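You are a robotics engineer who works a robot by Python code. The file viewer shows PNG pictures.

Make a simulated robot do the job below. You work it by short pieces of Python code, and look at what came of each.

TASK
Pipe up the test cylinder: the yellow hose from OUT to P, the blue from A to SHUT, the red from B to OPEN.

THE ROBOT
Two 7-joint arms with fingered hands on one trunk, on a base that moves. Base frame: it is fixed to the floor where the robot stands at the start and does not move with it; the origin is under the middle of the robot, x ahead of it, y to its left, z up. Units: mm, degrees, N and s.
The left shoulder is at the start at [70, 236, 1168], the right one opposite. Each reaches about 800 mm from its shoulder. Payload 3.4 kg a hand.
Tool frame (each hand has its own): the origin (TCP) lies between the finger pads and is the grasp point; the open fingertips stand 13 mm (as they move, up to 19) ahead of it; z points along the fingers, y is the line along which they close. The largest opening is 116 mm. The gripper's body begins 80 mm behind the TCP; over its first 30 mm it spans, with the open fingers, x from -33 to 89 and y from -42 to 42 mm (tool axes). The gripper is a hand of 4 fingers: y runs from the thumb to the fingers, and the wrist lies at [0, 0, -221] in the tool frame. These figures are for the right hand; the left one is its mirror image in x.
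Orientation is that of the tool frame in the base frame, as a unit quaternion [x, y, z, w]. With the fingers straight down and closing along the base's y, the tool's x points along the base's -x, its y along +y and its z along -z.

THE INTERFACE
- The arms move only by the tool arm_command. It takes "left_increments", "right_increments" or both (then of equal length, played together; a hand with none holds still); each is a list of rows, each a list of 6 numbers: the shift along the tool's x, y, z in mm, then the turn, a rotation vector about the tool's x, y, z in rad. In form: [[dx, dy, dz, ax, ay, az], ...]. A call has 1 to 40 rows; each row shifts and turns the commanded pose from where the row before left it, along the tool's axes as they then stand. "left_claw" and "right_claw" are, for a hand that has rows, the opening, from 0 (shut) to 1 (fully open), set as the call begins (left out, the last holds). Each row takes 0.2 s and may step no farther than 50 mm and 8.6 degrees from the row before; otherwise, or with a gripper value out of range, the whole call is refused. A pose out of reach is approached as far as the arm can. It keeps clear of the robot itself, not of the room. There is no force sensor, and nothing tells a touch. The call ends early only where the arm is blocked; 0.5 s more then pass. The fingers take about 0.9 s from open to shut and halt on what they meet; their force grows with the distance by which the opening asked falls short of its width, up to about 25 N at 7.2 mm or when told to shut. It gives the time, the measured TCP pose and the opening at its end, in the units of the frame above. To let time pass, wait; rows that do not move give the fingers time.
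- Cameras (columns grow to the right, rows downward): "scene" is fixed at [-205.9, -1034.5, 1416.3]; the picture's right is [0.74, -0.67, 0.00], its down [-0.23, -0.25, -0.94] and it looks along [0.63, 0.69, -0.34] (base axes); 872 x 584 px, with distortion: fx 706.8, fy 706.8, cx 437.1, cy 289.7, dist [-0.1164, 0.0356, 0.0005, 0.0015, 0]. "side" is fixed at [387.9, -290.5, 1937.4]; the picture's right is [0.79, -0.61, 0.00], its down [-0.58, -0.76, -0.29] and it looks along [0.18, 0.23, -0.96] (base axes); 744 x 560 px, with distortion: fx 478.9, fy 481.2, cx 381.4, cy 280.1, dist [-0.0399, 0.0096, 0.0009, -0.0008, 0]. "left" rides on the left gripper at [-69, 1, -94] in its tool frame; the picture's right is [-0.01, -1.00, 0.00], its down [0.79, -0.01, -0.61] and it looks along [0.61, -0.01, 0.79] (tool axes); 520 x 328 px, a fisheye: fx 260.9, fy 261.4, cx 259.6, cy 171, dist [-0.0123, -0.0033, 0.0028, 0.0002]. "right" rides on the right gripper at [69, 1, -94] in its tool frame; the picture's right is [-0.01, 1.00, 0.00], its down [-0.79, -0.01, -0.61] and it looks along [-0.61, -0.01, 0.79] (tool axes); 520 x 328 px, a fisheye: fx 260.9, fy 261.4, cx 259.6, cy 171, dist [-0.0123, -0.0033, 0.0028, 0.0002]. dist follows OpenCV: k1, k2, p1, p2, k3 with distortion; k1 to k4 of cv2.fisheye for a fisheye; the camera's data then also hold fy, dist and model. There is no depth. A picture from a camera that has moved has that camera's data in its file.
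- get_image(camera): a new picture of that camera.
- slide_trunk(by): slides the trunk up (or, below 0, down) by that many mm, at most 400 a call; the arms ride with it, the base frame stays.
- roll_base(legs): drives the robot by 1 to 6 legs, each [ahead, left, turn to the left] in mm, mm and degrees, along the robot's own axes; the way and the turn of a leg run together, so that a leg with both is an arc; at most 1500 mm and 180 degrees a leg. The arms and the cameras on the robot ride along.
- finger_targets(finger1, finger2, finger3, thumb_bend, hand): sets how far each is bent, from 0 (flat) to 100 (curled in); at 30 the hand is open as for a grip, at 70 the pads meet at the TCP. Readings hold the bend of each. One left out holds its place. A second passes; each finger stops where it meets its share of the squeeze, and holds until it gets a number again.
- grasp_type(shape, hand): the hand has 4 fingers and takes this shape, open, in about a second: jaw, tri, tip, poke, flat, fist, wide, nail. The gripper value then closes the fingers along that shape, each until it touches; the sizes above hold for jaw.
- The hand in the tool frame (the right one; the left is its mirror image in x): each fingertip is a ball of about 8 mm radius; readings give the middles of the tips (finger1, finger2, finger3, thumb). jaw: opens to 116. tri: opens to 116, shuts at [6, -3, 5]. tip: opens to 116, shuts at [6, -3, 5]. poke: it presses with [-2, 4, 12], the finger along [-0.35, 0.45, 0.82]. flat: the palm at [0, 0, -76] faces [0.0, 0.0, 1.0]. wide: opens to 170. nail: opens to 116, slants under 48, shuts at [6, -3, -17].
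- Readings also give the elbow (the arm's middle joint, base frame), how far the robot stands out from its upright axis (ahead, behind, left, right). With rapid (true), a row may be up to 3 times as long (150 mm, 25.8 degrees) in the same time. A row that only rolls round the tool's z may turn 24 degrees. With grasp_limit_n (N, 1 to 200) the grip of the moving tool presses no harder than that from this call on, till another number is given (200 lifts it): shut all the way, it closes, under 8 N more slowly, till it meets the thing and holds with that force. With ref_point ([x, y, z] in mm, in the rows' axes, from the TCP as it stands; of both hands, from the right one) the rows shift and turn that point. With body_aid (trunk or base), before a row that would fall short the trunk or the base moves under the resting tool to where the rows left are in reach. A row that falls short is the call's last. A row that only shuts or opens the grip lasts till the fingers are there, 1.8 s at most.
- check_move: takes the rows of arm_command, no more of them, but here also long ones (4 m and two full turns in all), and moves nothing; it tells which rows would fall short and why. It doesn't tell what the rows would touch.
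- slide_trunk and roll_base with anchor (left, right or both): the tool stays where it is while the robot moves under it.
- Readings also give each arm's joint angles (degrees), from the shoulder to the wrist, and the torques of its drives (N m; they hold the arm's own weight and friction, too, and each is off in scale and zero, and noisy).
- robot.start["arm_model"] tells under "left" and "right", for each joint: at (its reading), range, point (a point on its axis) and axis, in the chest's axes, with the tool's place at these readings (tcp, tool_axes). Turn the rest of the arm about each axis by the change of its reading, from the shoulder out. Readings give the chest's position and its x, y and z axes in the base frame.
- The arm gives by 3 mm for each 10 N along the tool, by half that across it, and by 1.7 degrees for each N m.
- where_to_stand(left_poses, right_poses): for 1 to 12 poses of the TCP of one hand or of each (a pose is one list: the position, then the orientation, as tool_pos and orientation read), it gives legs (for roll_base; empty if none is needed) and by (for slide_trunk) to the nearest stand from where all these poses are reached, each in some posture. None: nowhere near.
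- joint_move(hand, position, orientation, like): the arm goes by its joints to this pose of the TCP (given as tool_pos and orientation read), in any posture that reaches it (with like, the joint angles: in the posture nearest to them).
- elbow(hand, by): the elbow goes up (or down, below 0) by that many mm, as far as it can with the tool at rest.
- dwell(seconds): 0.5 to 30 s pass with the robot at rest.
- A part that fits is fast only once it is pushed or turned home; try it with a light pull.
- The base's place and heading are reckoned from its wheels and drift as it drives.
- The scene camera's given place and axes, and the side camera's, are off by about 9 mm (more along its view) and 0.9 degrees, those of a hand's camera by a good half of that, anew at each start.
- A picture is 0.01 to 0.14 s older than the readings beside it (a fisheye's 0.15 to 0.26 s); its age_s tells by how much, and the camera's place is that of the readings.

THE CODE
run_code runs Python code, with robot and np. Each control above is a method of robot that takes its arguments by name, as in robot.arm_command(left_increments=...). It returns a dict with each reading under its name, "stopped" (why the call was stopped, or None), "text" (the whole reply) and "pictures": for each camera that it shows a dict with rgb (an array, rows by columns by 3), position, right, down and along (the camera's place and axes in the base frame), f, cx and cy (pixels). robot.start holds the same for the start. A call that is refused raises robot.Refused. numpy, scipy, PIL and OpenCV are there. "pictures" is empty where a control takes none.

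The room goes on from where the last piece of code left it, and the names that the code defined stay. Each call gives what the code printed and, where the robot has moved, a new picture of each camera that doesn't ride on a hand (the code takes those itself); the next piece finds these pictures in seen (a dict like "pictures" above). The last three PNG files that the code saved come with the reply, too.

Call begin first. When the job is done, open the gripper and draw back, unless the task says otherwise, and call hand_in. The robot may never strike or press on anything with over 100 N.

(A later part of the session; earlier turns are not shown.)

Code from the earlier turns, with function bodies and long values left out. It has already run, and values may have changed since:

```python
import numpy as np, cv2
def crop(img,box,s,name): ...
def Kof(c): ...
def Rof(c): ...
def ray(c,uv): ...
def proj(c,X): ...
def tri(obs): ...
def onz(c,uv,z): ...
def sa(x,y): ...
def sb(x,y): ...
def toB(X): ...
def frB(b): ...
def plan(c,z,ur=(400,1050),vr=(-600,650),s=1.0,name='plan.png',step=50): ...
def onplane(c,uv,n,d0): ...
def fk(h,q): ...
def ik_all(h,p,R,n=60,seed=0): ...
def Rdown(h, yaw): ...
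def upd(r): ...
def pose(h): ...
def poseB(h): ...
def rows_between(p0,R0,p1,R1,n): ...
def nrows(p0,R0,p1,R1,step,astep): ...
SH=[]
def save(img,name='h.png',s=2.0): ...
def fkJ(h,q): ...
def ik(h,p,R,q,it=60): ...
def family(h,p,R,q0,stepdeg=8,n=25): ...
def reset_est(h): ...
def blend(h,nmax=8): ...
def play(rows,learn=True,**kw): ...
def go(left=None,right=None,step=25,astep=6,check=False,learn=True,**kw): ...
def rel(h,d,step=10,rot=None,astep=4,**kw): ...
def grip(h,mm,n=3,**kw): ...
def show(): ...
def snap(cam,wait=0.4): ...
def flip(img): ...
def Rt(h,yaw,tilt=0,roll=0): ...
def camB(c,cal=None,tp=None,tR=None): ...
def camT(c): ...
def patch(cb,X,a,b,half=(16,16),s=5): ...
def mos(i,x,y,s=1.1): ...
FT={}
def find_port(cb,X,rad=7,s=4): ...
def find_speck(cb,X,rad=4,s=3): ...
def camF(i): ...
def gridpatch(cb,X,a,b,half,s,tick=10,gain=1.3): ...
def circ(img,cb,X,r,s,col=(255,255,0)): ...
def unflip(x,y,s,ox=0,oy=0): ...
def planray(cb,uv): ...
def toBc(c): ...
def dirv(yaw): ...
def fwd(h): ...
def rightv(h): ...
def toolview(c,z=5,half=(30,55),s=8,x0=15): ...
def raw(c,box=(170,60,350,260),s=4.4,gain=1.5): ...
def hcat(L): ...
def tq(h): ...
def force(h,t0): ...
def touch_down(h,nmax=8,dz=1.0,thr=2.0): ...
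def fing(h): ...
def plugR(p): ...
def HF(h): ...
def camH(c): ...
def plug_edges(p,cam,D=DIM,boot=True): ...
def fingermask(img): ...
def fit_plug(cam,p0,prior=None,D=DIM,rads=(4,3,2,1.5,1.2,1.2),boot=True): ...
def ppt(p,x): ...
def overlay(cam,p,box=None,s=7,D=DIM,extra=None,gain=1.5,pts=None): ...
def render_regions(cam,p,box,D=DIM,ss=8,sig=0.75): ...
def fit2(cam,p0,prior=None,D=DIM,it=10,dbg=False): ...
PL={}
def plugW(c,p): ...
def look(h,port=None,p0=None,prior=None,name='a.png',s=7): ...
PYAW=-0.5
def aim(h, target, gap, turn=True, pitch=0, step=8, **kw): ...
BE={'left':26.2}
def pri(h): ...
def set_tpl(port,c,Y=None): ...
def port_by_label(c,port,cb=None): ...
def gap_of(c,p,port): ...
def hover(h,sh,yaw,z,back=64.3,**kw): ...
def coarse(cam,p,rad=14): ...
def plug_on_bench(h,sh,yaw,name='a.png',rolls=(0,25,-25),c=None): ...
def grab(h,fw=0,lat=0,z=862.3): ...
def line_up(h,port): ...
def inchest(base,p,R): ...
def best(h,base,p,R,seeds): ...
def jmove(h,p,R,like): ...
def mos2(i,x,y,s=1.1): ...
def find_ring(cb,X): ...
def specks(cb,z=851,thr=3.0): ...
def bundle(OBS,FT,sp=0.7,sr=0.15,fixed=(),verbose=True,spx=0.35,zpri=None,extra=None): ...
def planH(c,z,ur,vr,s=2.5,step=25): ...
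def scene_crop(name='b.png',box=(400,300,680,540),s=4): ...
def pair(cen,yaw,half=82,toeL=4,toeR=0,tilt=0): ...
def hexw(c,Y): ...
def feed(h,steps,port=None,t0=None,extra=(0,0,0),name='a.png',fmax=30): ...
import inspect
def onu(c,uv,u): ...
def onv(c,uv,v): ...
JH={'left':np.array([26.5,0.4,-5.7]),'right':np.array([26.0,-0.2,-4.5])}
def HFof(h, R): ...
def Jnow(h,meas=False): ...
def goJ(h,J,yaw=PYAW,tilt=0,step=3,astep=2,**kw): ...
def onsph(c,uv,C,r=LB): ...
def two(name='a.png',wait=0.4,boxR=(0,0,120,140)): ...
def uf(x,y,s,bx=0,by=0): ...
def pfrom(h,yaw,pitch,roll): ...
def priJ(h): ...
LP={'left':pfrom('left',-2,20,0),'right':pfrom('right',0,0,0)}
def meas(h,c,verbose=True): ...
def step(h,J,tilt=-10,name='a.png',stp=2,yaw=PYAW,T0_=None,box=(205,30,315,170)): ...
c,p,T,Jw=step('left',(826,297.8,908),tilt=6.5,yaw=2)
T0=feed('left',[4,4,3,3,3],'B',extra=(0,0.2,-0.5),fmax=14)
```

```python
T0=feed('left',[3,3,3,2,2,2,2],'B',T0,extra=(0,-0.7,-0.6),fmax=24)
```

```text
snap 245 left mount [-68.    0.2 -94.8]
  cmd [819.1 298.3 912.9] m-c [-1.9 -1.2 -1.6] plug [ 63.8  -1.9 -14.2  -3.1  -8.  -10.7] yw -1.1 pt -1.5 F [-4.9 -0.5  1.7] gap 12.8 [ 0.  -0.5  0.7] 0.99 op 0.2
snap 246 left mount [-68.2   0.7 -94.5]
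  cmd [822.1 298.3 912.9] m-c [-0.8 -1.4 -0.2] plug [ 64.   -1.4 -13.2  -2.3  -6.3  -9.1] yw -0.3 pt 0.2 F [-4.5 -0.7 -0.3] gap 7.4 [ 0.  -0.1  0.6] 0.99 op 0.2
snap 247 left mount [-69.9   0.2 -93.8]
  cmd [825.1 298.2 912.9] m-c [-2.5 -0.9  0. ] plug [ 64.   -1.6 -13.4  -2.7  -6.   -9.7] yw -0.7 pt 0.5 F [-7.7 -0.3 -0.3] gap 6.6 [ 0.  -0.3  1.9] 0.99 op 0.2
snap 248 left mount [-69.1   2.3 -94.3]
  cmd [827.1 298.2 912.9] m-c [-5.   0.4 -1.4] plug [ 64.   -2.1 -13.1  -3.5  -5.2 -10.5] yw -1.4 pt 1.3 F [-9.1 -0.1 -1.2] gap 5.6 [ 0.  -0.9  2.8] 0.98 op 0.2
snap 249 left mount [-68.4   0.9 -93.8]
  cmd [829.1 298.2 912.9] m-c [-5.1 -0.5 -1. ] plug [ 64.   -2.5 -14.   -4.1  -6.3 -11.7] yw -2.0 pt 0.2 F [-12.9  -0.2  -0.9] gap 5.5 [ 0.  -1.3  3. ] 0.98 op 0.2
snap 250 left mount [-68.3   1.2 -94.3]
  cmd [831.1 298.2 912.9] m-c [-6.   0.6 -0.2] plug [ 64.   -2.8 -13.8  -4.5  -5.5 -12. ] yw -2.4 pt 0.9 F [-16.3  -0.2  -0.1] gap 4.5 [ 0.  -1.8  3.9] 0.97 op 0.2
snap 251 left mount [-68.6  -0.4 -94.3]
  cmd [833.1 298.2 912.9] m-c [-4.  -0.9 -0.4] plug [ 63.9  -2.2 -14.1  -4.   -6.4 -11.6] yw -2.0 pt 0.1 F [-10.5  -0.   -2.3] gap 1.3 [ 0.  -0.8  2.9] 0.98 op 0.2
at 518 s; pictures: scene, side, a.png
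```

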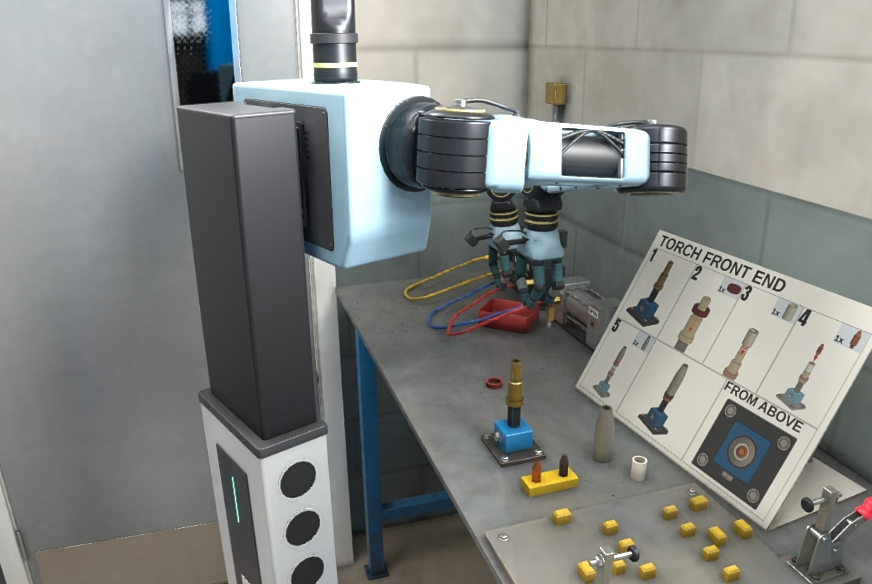

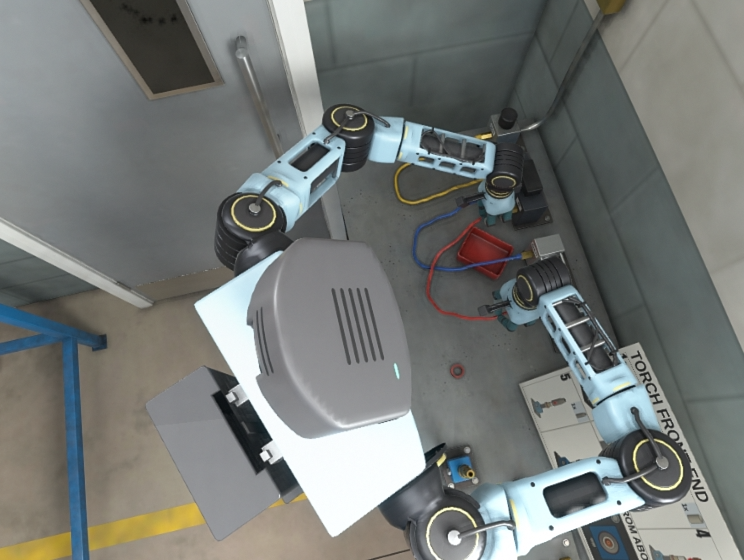

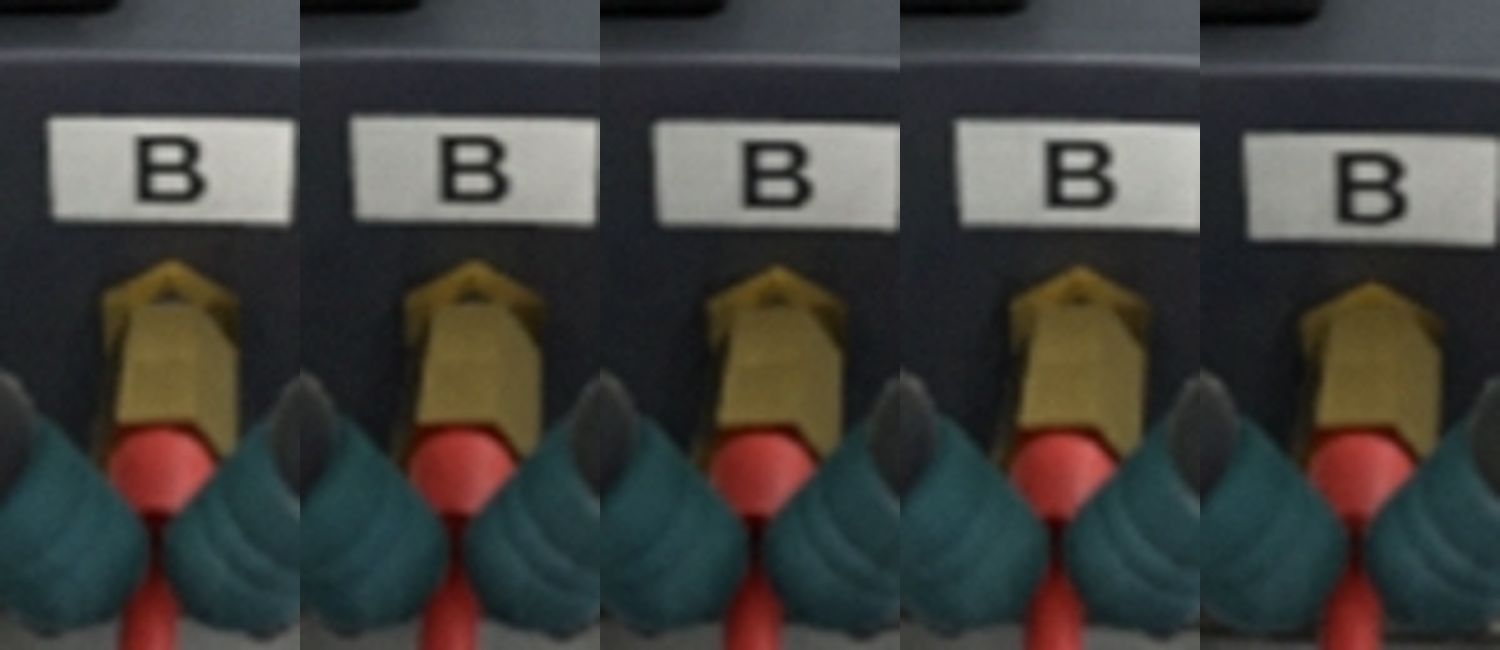

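```python
T0=feed('left',[3,-7,-4,-4,-3],'B',T0,fmax=26)
```

```text
snap 252 left mount [-68.5   1.7 -94.3]
  cmd [836.1 298.1 912.9] m-c [-6.4  0.1 -0.3] plug [ 64.   -2.3 -14.5  -3.8  -6.  -11.3] yw -1.8 pt 0.5 F [-16.5  -1.2  -1.2] gap -0.1 [ 0.  -1.1  3.8] 0.97 op 0.2
snap 253 left mount [-67.4  -0.5 -93.6]
  cmd [829.1 298.2 912.9] m-c [-1.7 -1.6 -1.4] plug [ 63.9  -2.1 -14.4  -3.9  -7.1 -11.3] yw -1.9 pt -0.6 F [-5.3 -0.6  0.1] gap 2.0 [ 0.  -0.6  0.6] 0.99 op 0.2
snap 254 left mount [-68.4   0.9 -94.6]
  cmd [825.1 298.2 912.9] m-c [ 2.1 -1.  -0.3] plug [ 64.   -1.8 -13.8  -3.3  -7.1 -10.2] yw -1.3 pt -0.6 F [ 3.2  0.3 -1.4] gap 2.1 [ 0.  -0.4 -1.1] 0.99 op 0.2
snap 255 left mount [-69.1  -0.9 -94. ]
  cmd [821.1 298.3 912.9] m-c [ 4.9 -2.5  0.1] plug [ 63.9  -1.2 -13.2  -2.2  -7.1  -8.6] yw -0.2 pt -0.7 F [10.3 -0.  -1.2] gap 2.0 [ 0.   0.2 -3.3] 0.98 op 0.2
snap 256 left mount [-68.6   2.3 -93.7]
  cmd [818.1 298.3 912.9] m-c [ 5.6 -0.6  1.3] plug [ 63.8  -1.2 -12.5  -1.9  -6.4  -7.8] yw 0.1 pt 0.1 F [14.9 -0.3 -2.4] gap 1.6 [ 0.   0.2 -4.7] 0.97 op 0.2
at 523 s; pictures: scene, side, a.png
```

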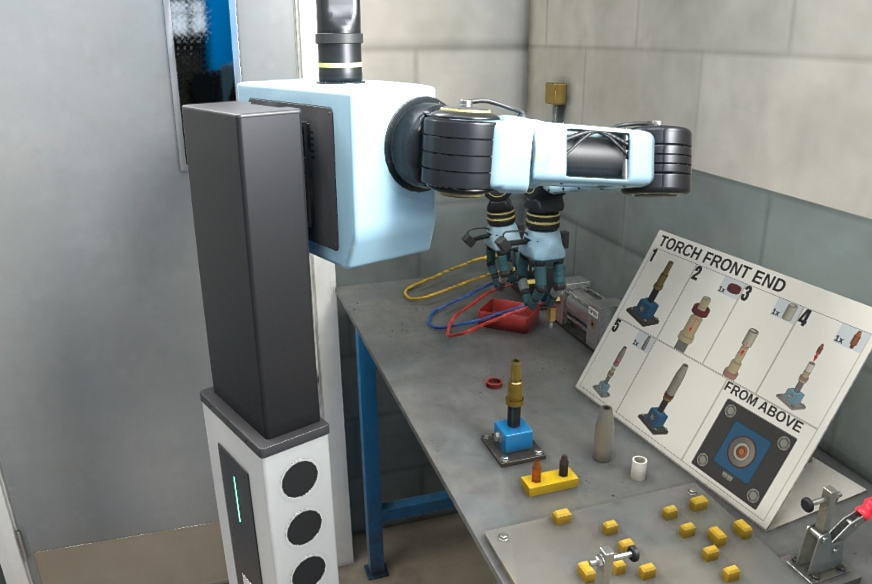

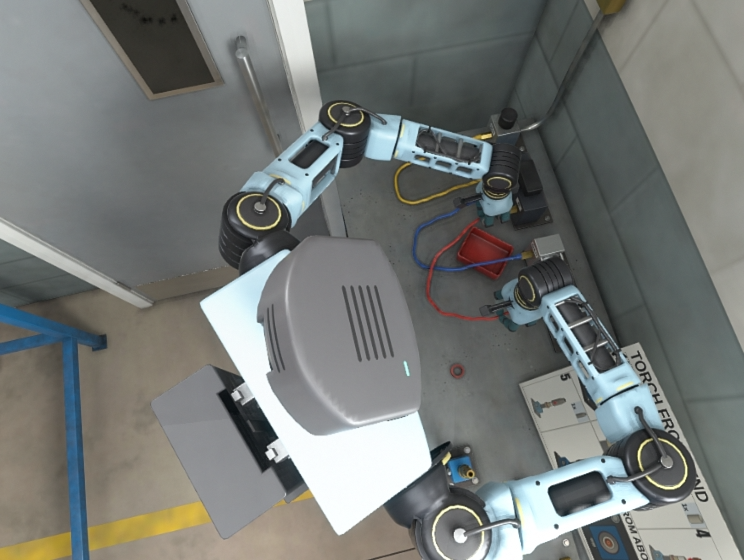

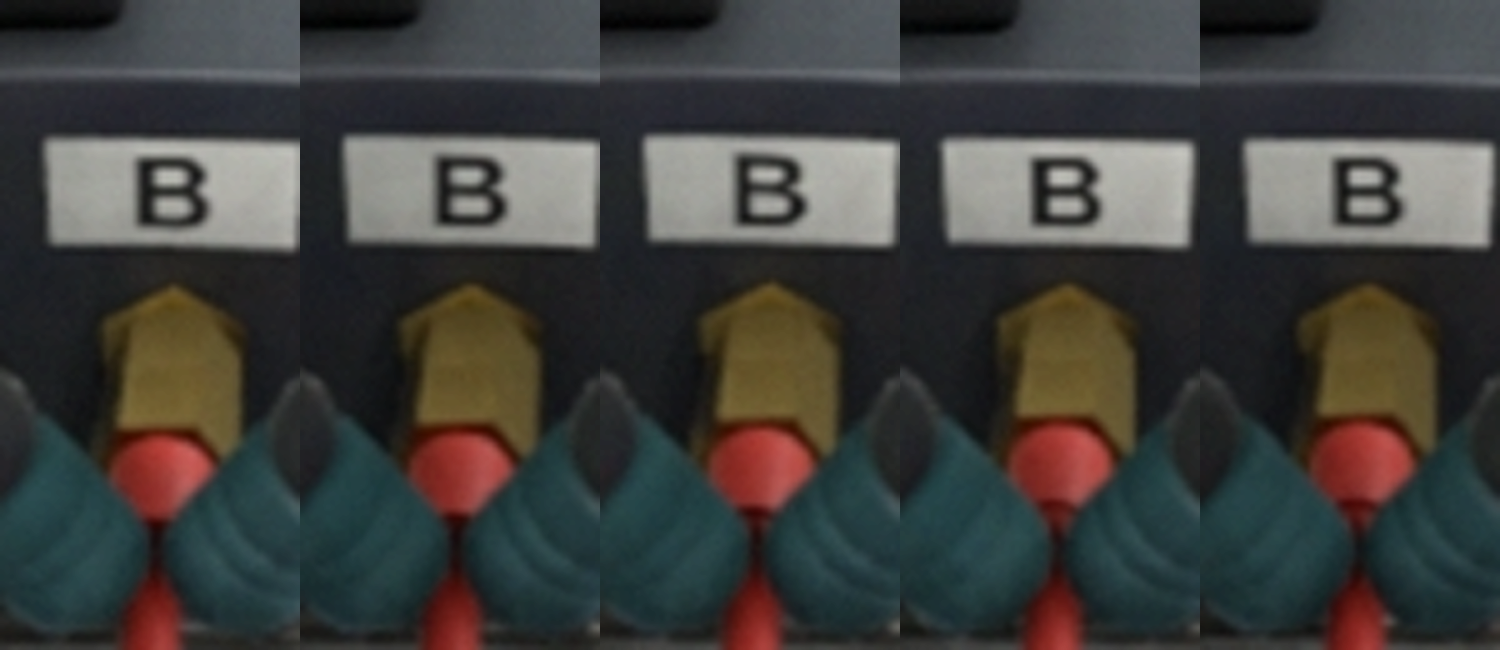

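```python
rel('left',dirv(PYAW)*8.4,step=3,learn=False)
grip('left',20,n=4,learn=False)
rel('left',(-3,0,45))
cB=snap('left',0.4)
go(left=(np.array([815,245,990.]),Rt('left',-45,12,0)),left_claw=1.0,step=12)
show()
cl=snap('left',0.4)
save(raw(cB,(0,0,520,328),2,1.3),'a.png',1)
save(raw(cl,(0,0,520,328),2,1.3),'b.png',1)
```

```text
snap 257 left mount [-71.2   0.7 -94.5]
left est [815.1 244.9 989.9] meas-est [ 0.5 -0.6 -0.6] x [0.692, -0.691, 0.21] z [0.147, -0.149, -0.978] op 115.9 elb [ 504.5  406.5 1215.3] q [70.7, 35.8, -78.6, 89.6, 77.4, -78.0, -104.7]
right est [780.   54.6 965. ] meas-est [0.2 0.8 0.5] x [-0.996, -0.091, 0.004] z [-0.004, 0.001, -1.0] op 0.0 elb [ 790.2 -242.6 1266.5] q [85.6, 27.3, -103.2, 102.5, 82.7, -75.9, 2.9]
chest [ 368.   -46.8 1291.3] t 529.8
snap 258 left mount [-68.5   1.3 -94.7]
at 530 s; pictures: scene, side, a.png, b.png
```

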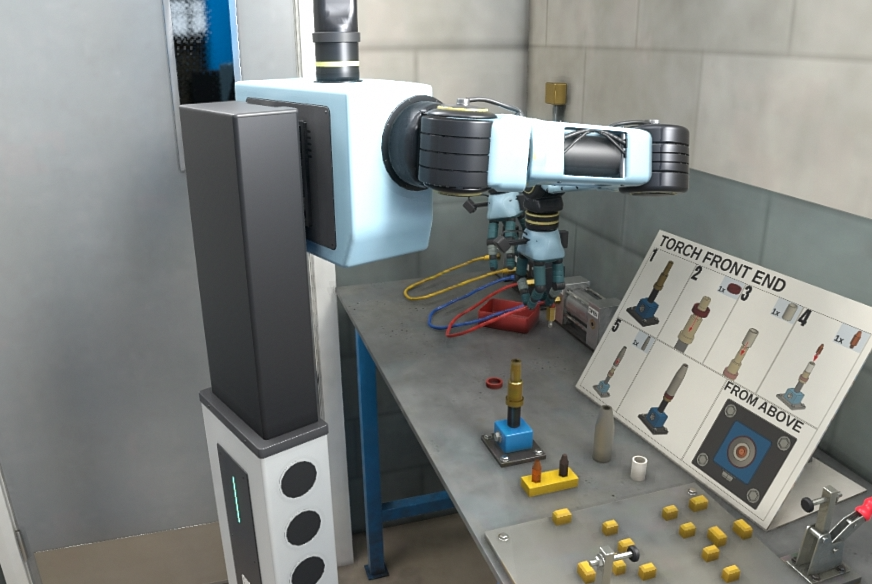

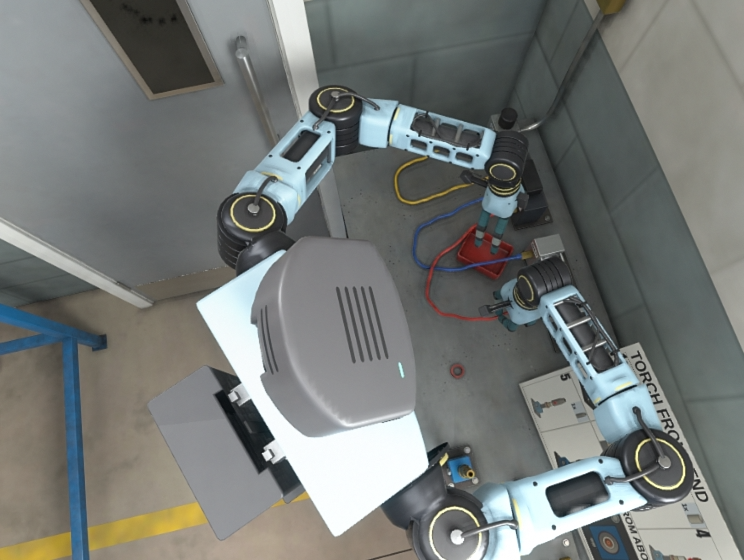

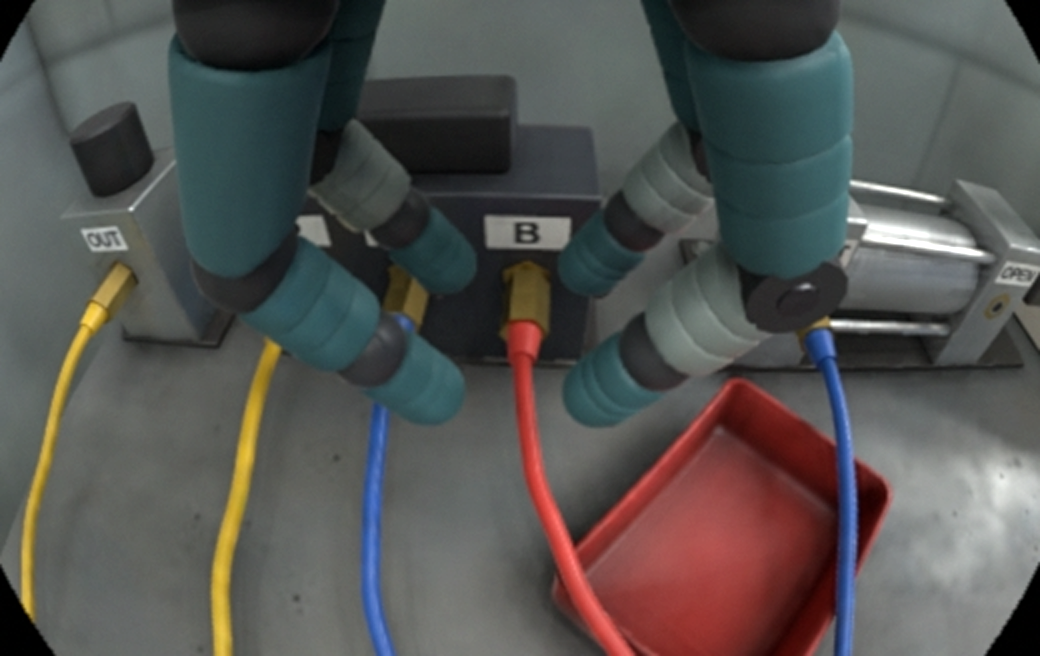

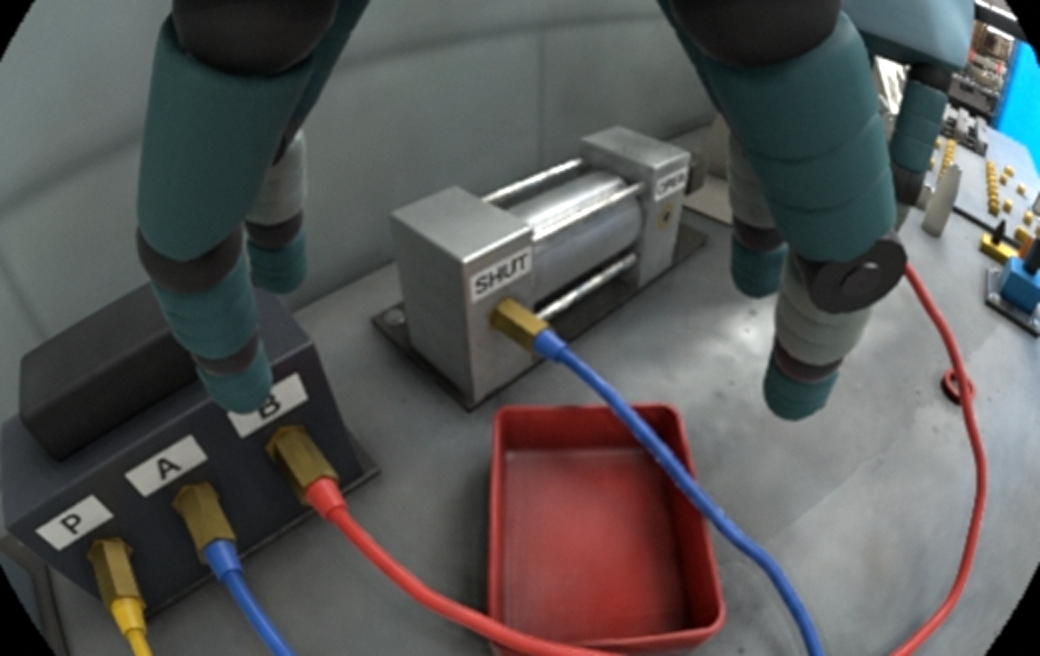

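```python
JH['right']=np.array([27.0,-0.2,-5.5])
goJ('right',(830,48,1012),yaw=2,step=8,learn=True)
goJ('right',(900,43,1012),step=7,learn=True)
goJ('right',(922,43,1007),step=4,learn=True)
show()
def twoR(name='a.png',wait=0.4,boxL=(280,0,400,140)):
    cr=snap('right',wait); cl=snap('left',0)
    save(hcat([raw(cr,(190,35,330,215),4,1.4),raw(cl,boxL,720/(boxL[3]-boxL[1]),1.3)]),name,1); return cr,cl
cr,cl=twoR('a.png',1.5)
```

```text
left est [815.3 244.7 989.7] meas-est [ 0.4 -0.5 -0.4] x [0.692, -0.691, 0.211] z [0.147, -0.151, -0.978] op 115.9 elb [ 507.8  410.1 1220.8] q [71.4, 36.0, -79.7, 89.6, 78.1, -77.3, -104.4]
right est [ 894.9   43.3 1012.5] meas-est [-0.6 -1.   0.1] x [-1.0, 0.013, -0.002] z [0.002, 0.0, -1.0] op 0.0 elb [ 790.9 -244.  1281.2] q [89.3, 27.6, -98.8, 82.4, 90.5, -80.7, -13.0]
chest [ 368.4  -46.5 1290.9] t 536.7
snap 259 right mount [ 68.8  -0.  -95.2]
snap 260 left mount [-68.5   1.5 -94.7]
at 538 s; pictures: scene, side, a.png
```

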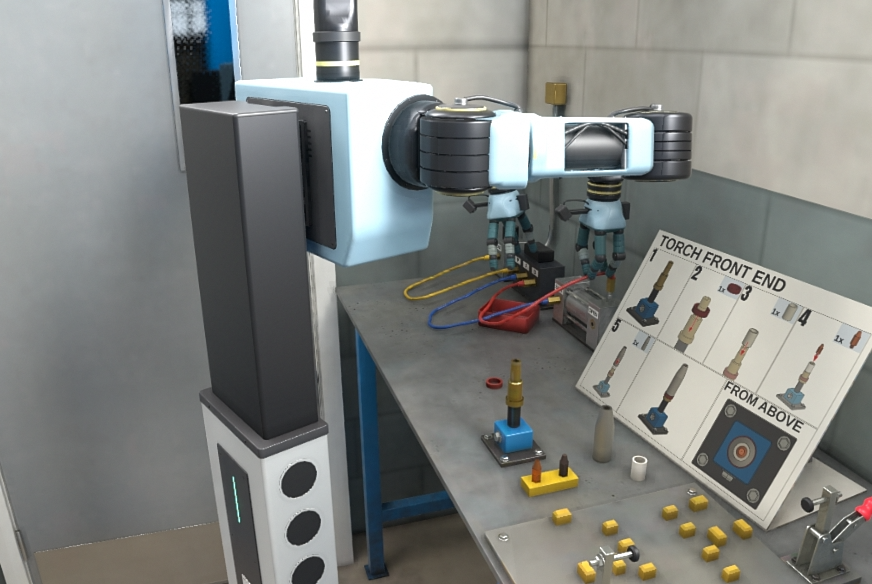

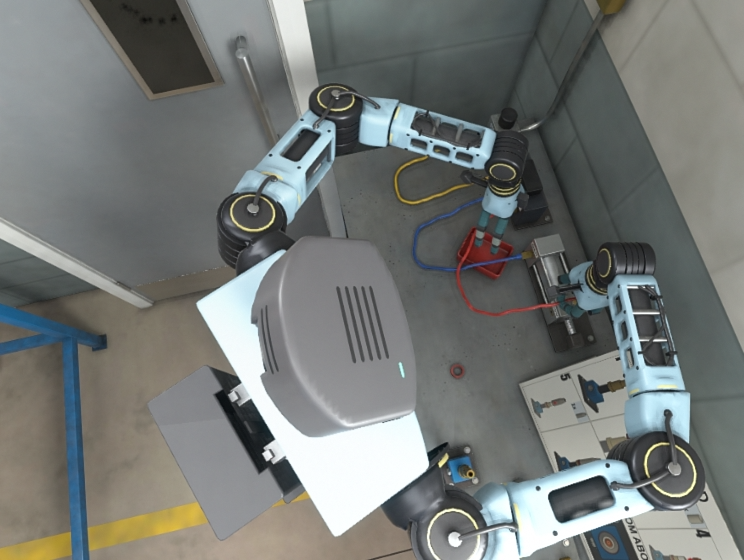

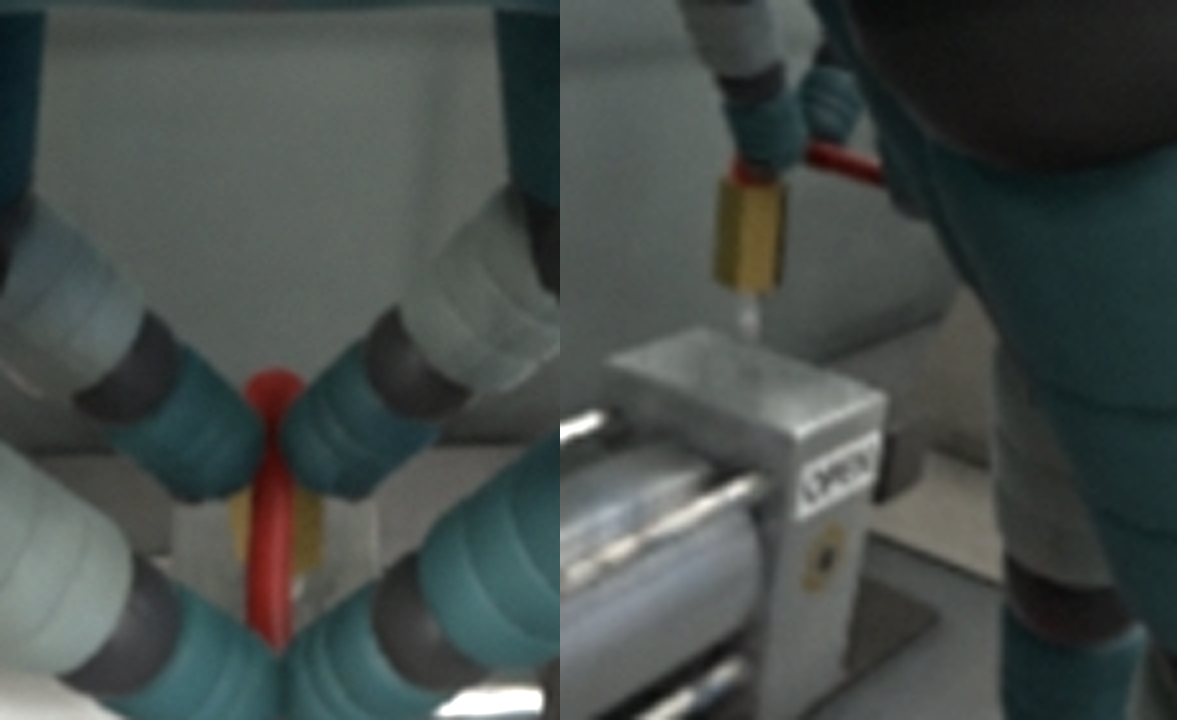

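```python
L=camB(cl); s=720/140
print('corners',onu(L,uf(797-560,436,s,280,0),889.5),onu(L,uf(886-560,396,s,280,0),889.5))
print('ball',onu(L,uf(750-560,326,s,280,0),921.5),onsph(L,uf(750-560,326,s,280,0),Jnow('right',True)))
print('back corner',onz(L,uf(608-560,360,s,280,0),onu(L,uf(797-560,436,s,280,0),889.5)[2]))
TR=tq('right')
goJ('right',(922,44,1001.5),step=2)
goJ('right',(900,44,997),step=3)
print(force('right',TR),Jnow('right',True))
cr,cl=twoR('a.png')
```

```text
corners [889.5  65.1 949. ] [889.5  23.8 948.7]
ball [921.5  39.6 960.5] [array([899.8,  73.6, 973.9]), array([926.3,  32. , 957.5])]
back corner [947.1  62.6 949. ]
[0.3 1.6 1.6] [899.9  43.4 997.2]
snap 261 right mount [ 68.6   0.3 -95.3]
snap 262 left mount [-68.4   1.4 -94.6]
at 541 s; pictures: scene, side, a.png
```

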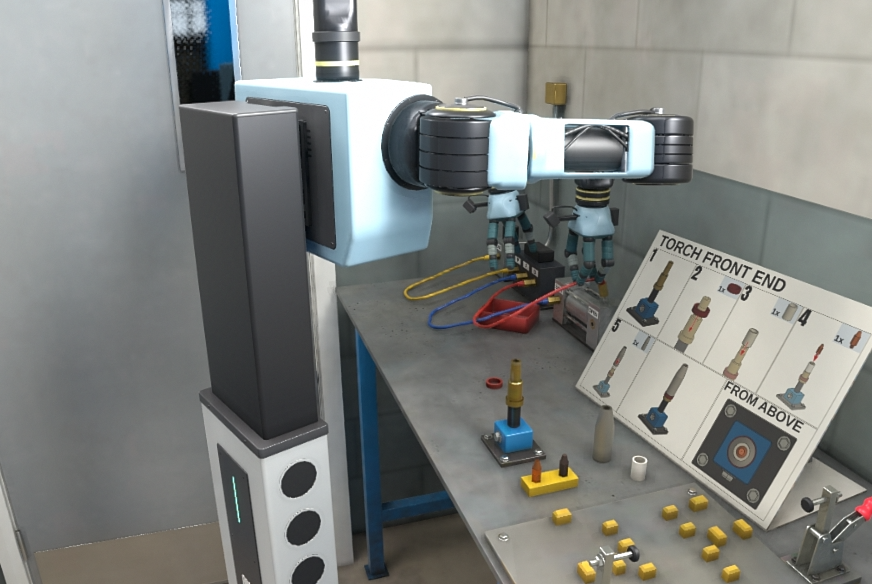

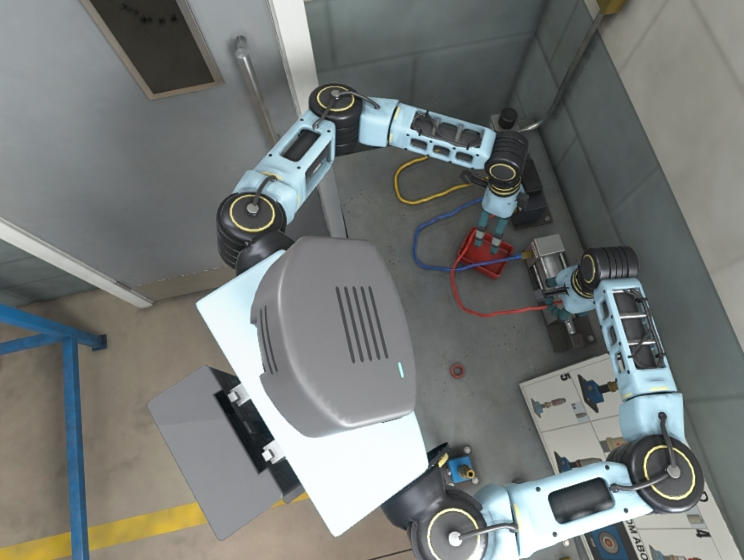

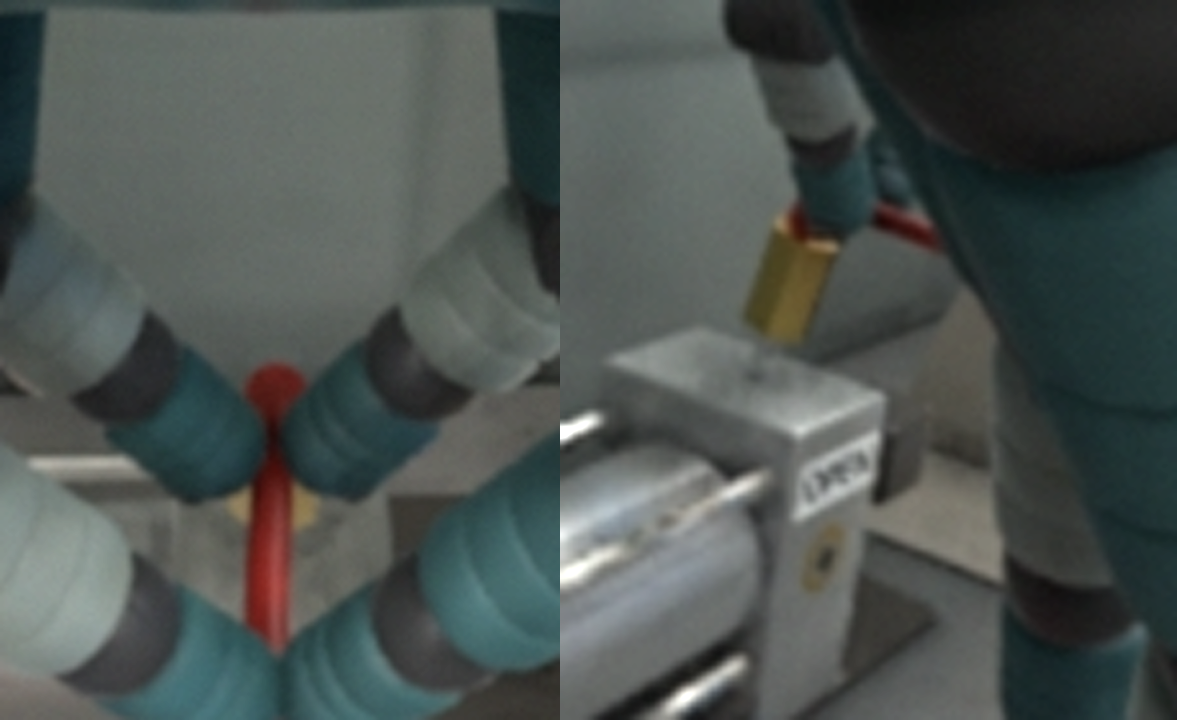

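```python
goJ('right',(886,44,988.5),step=3)
goJ('right',(876,44,977),step=3)
cr0=snap('right',0.3)
goJ('right',(869,44,961),step=3)
print(force('right',TR),Jnow('right',True))
cr,cl=twoR('a.png')
LP['right']=pfrom('right',0,-9,0)
p,T,Jw,yw,pt=meas('right',cr)
print(find_port(camB(cr),FT['OPEN'],6))
save(overlay(camH(cr),p),'b.png',1)
```

```text
snap 263 right mount [ 70.5   0.1 -93.5]
[1.5 0.1 1. ] [871.2  43.4 961.3]
snap 264 right mount [ 71.1  -0.1 -93.6]
snap 265 left mount [-68.5   1.5 -94.7]
  fit [ 64.1  -1.7 -15.9  -2.4 -12.3   0.9] J in hand [26.7 -0.1 -7.7] rms 0.21 | J [868.7  44.1 958.8] ball [918.3  41.6 947.9] yaw -2.9 pitch -12.3
(array([249.5, 190.4]), np.float32(0.19275597), array([891.7,  36. , 932.9]))
at 546 s; pictures: scene, side, a.png, b.png
```

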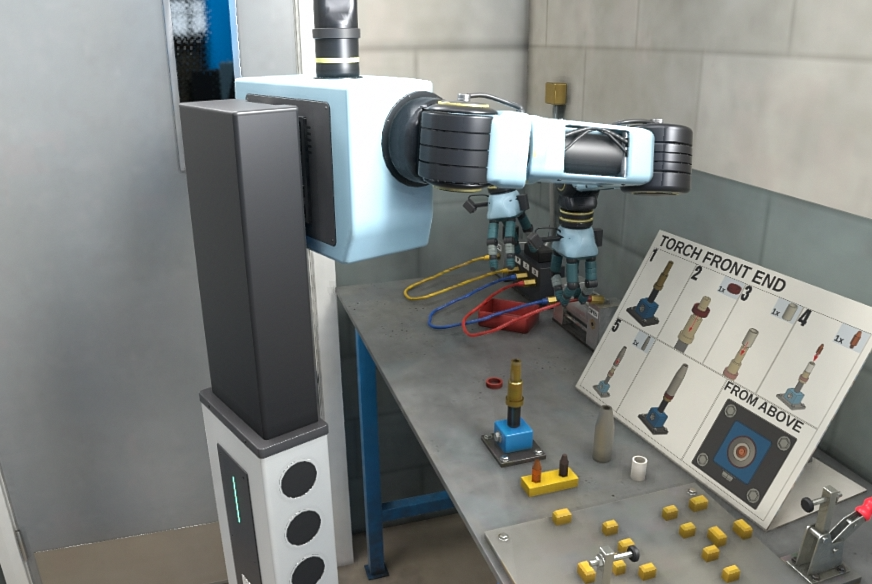

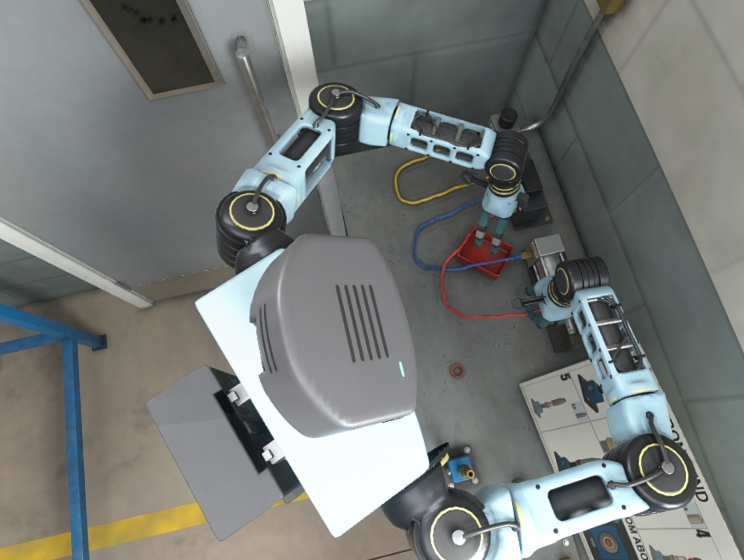

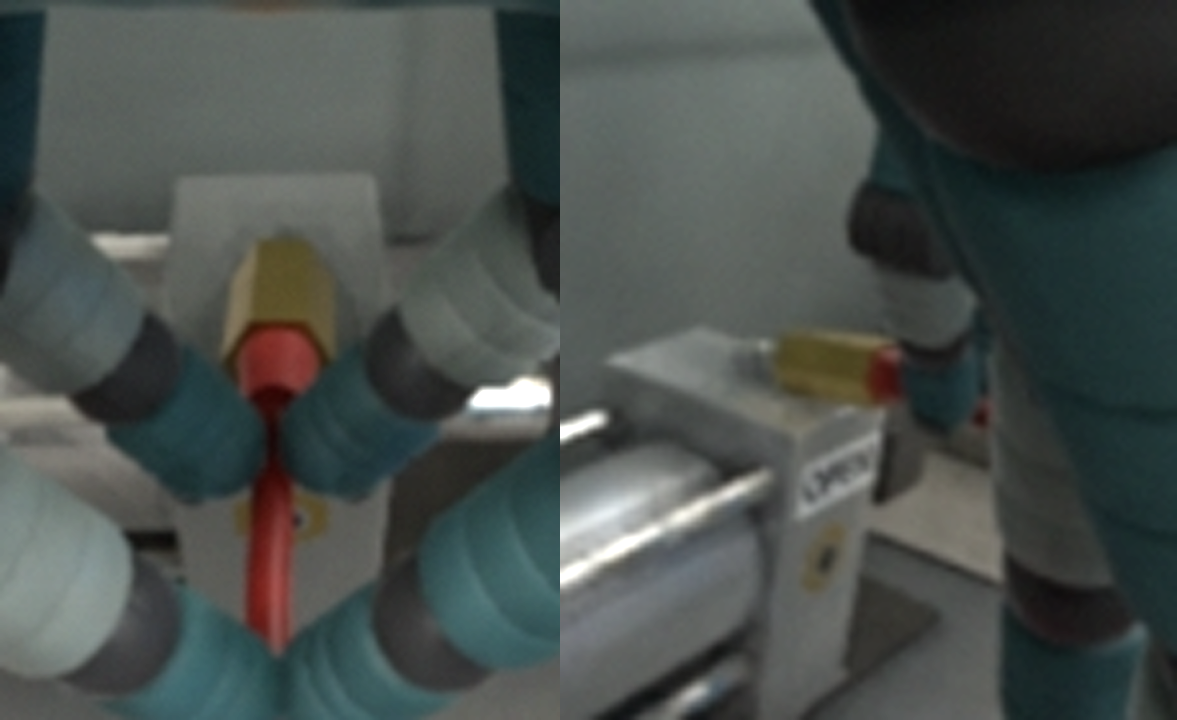

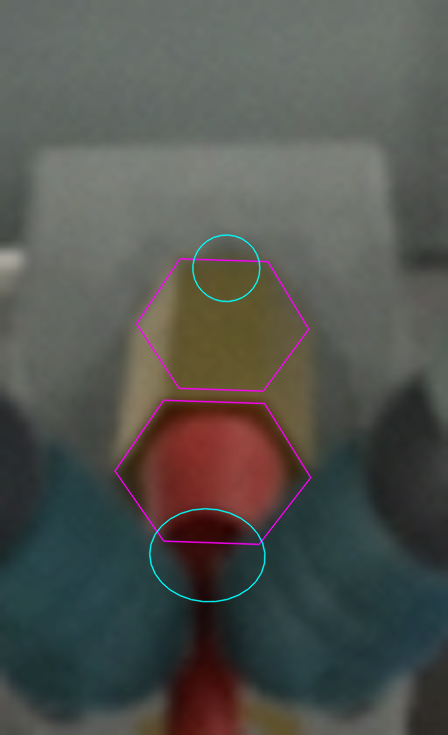

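```python
JH['right']=np.array([26.7,-0.1,-7.0])
goJ('right',(868,43.3,950.5),tilt=-3,step=2)
goJ('right',(858,42.8,947),tilt=-6,step=2)
goJ('right',(847,42.5,938),tilt=-9,step=2)
print(force('right',TR),Jnow('right',True))
cr,cl=twoR('a.png',boxL=(280,30,400,150))
LP['right']=pfrom('right',0,20,0)
p,T,Jw,yw,pt=meas('right',cr)
save(overlay(camH(cr),p),'b.png',1)
```

```text
[2.  0.8 0.3] [849.2  41.8 937.9]
snap 266 right mount [ 71.6   0.5 -94. ]
snap 267 left mount [-68.6   1.4 -94.7]
  fit [ 61.9  -2.1   6.1  -3.3  22.4 -11.7] J in hand [26.5 -0.  -8.5] rms 0.25 | J [846.6  42.6 936.5] ball [895.9  39.5 948.3] yaw -3.6 pitch 13.4
at 551 s; pictures: scene, side, a.png, b.png
```

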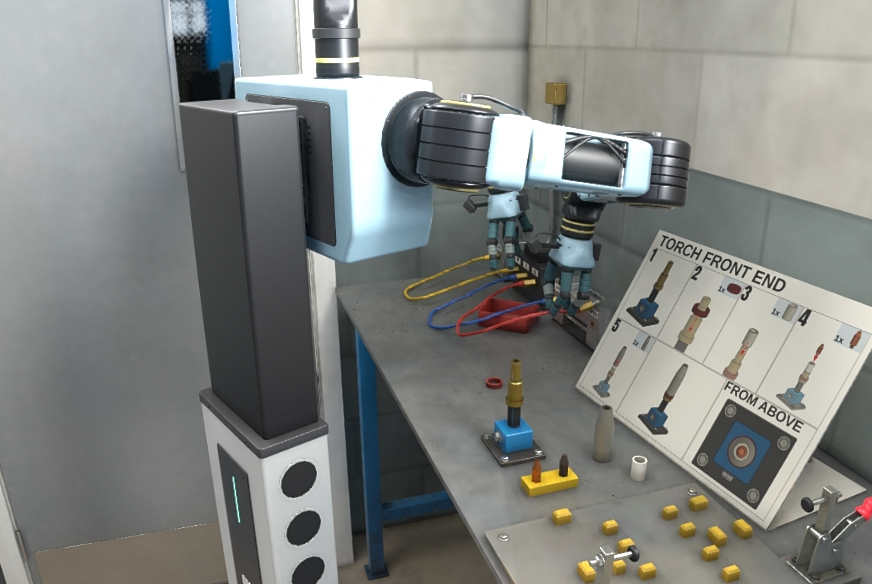

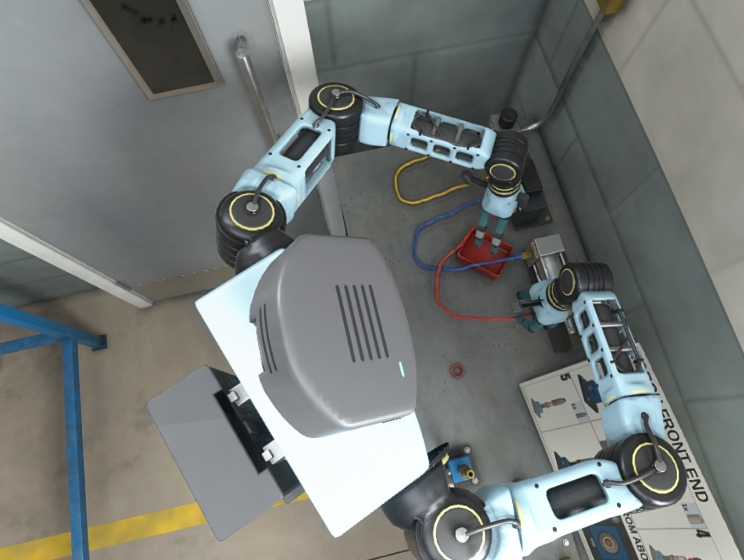

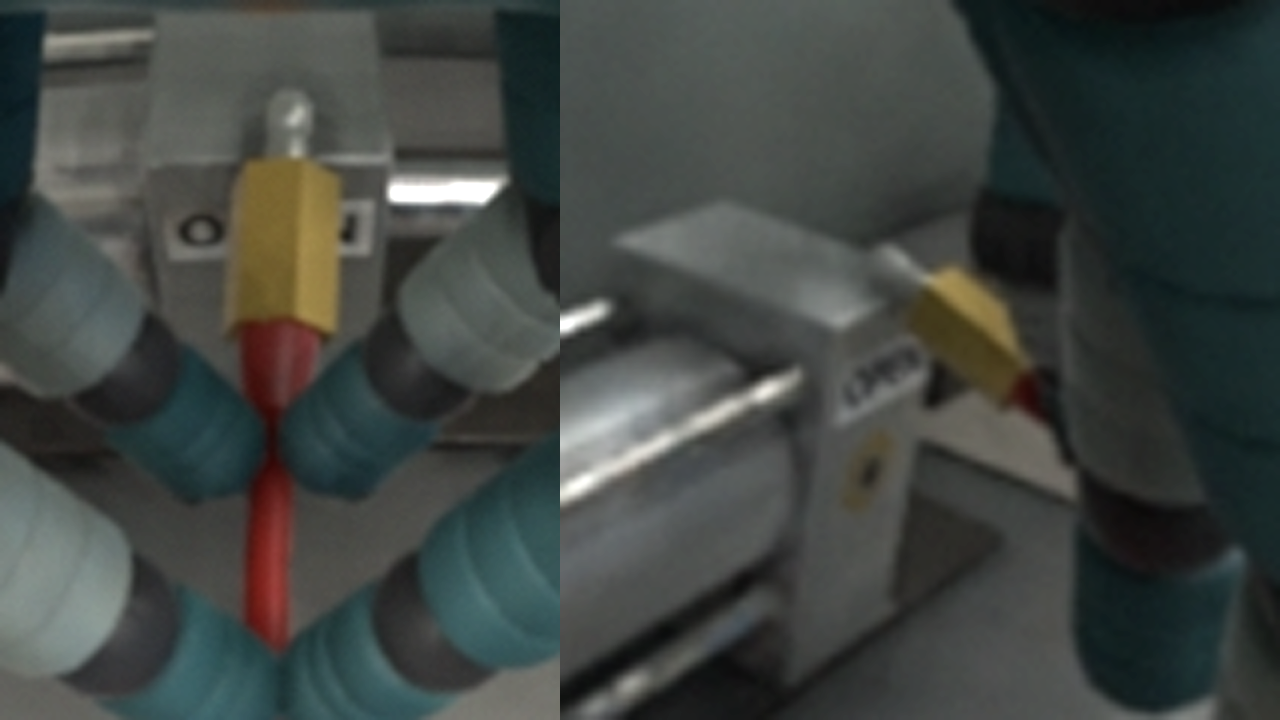

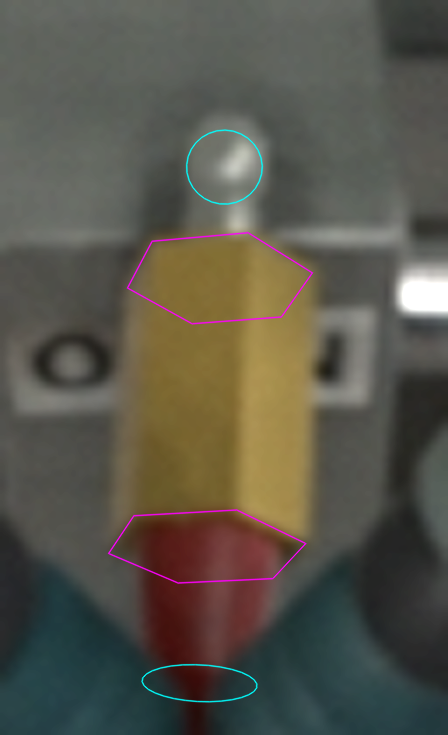

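```python
goJ('right',(851,43.5,950),tilt=-3,step=2)
goJ('right',(854,44.5,966),tilt=0,step=2)
cr,cl=twoR('a.png',boxL=(280,10,400,130))
LP['right']=pfrom('right',-3,-12,0)
p,T,Jw,yw,pt=meas('right',cr)
```

```text
snap 268 right mount [ 69.7   0.1 -95.3]
snap 269 left mount [-68.5   1.5 -94.7]
  fit [ 62.7  -4.8 -19.5  -8.  -18.3   1. ] J in hand [26.7  0.2 -7.5] rms 0.32 | J [854.   44.8 965.5] ball [901.7  37.7 949.6] yaw -8.5 pitch -18.3
at 555 s; pictures: scene, side, a.png
```

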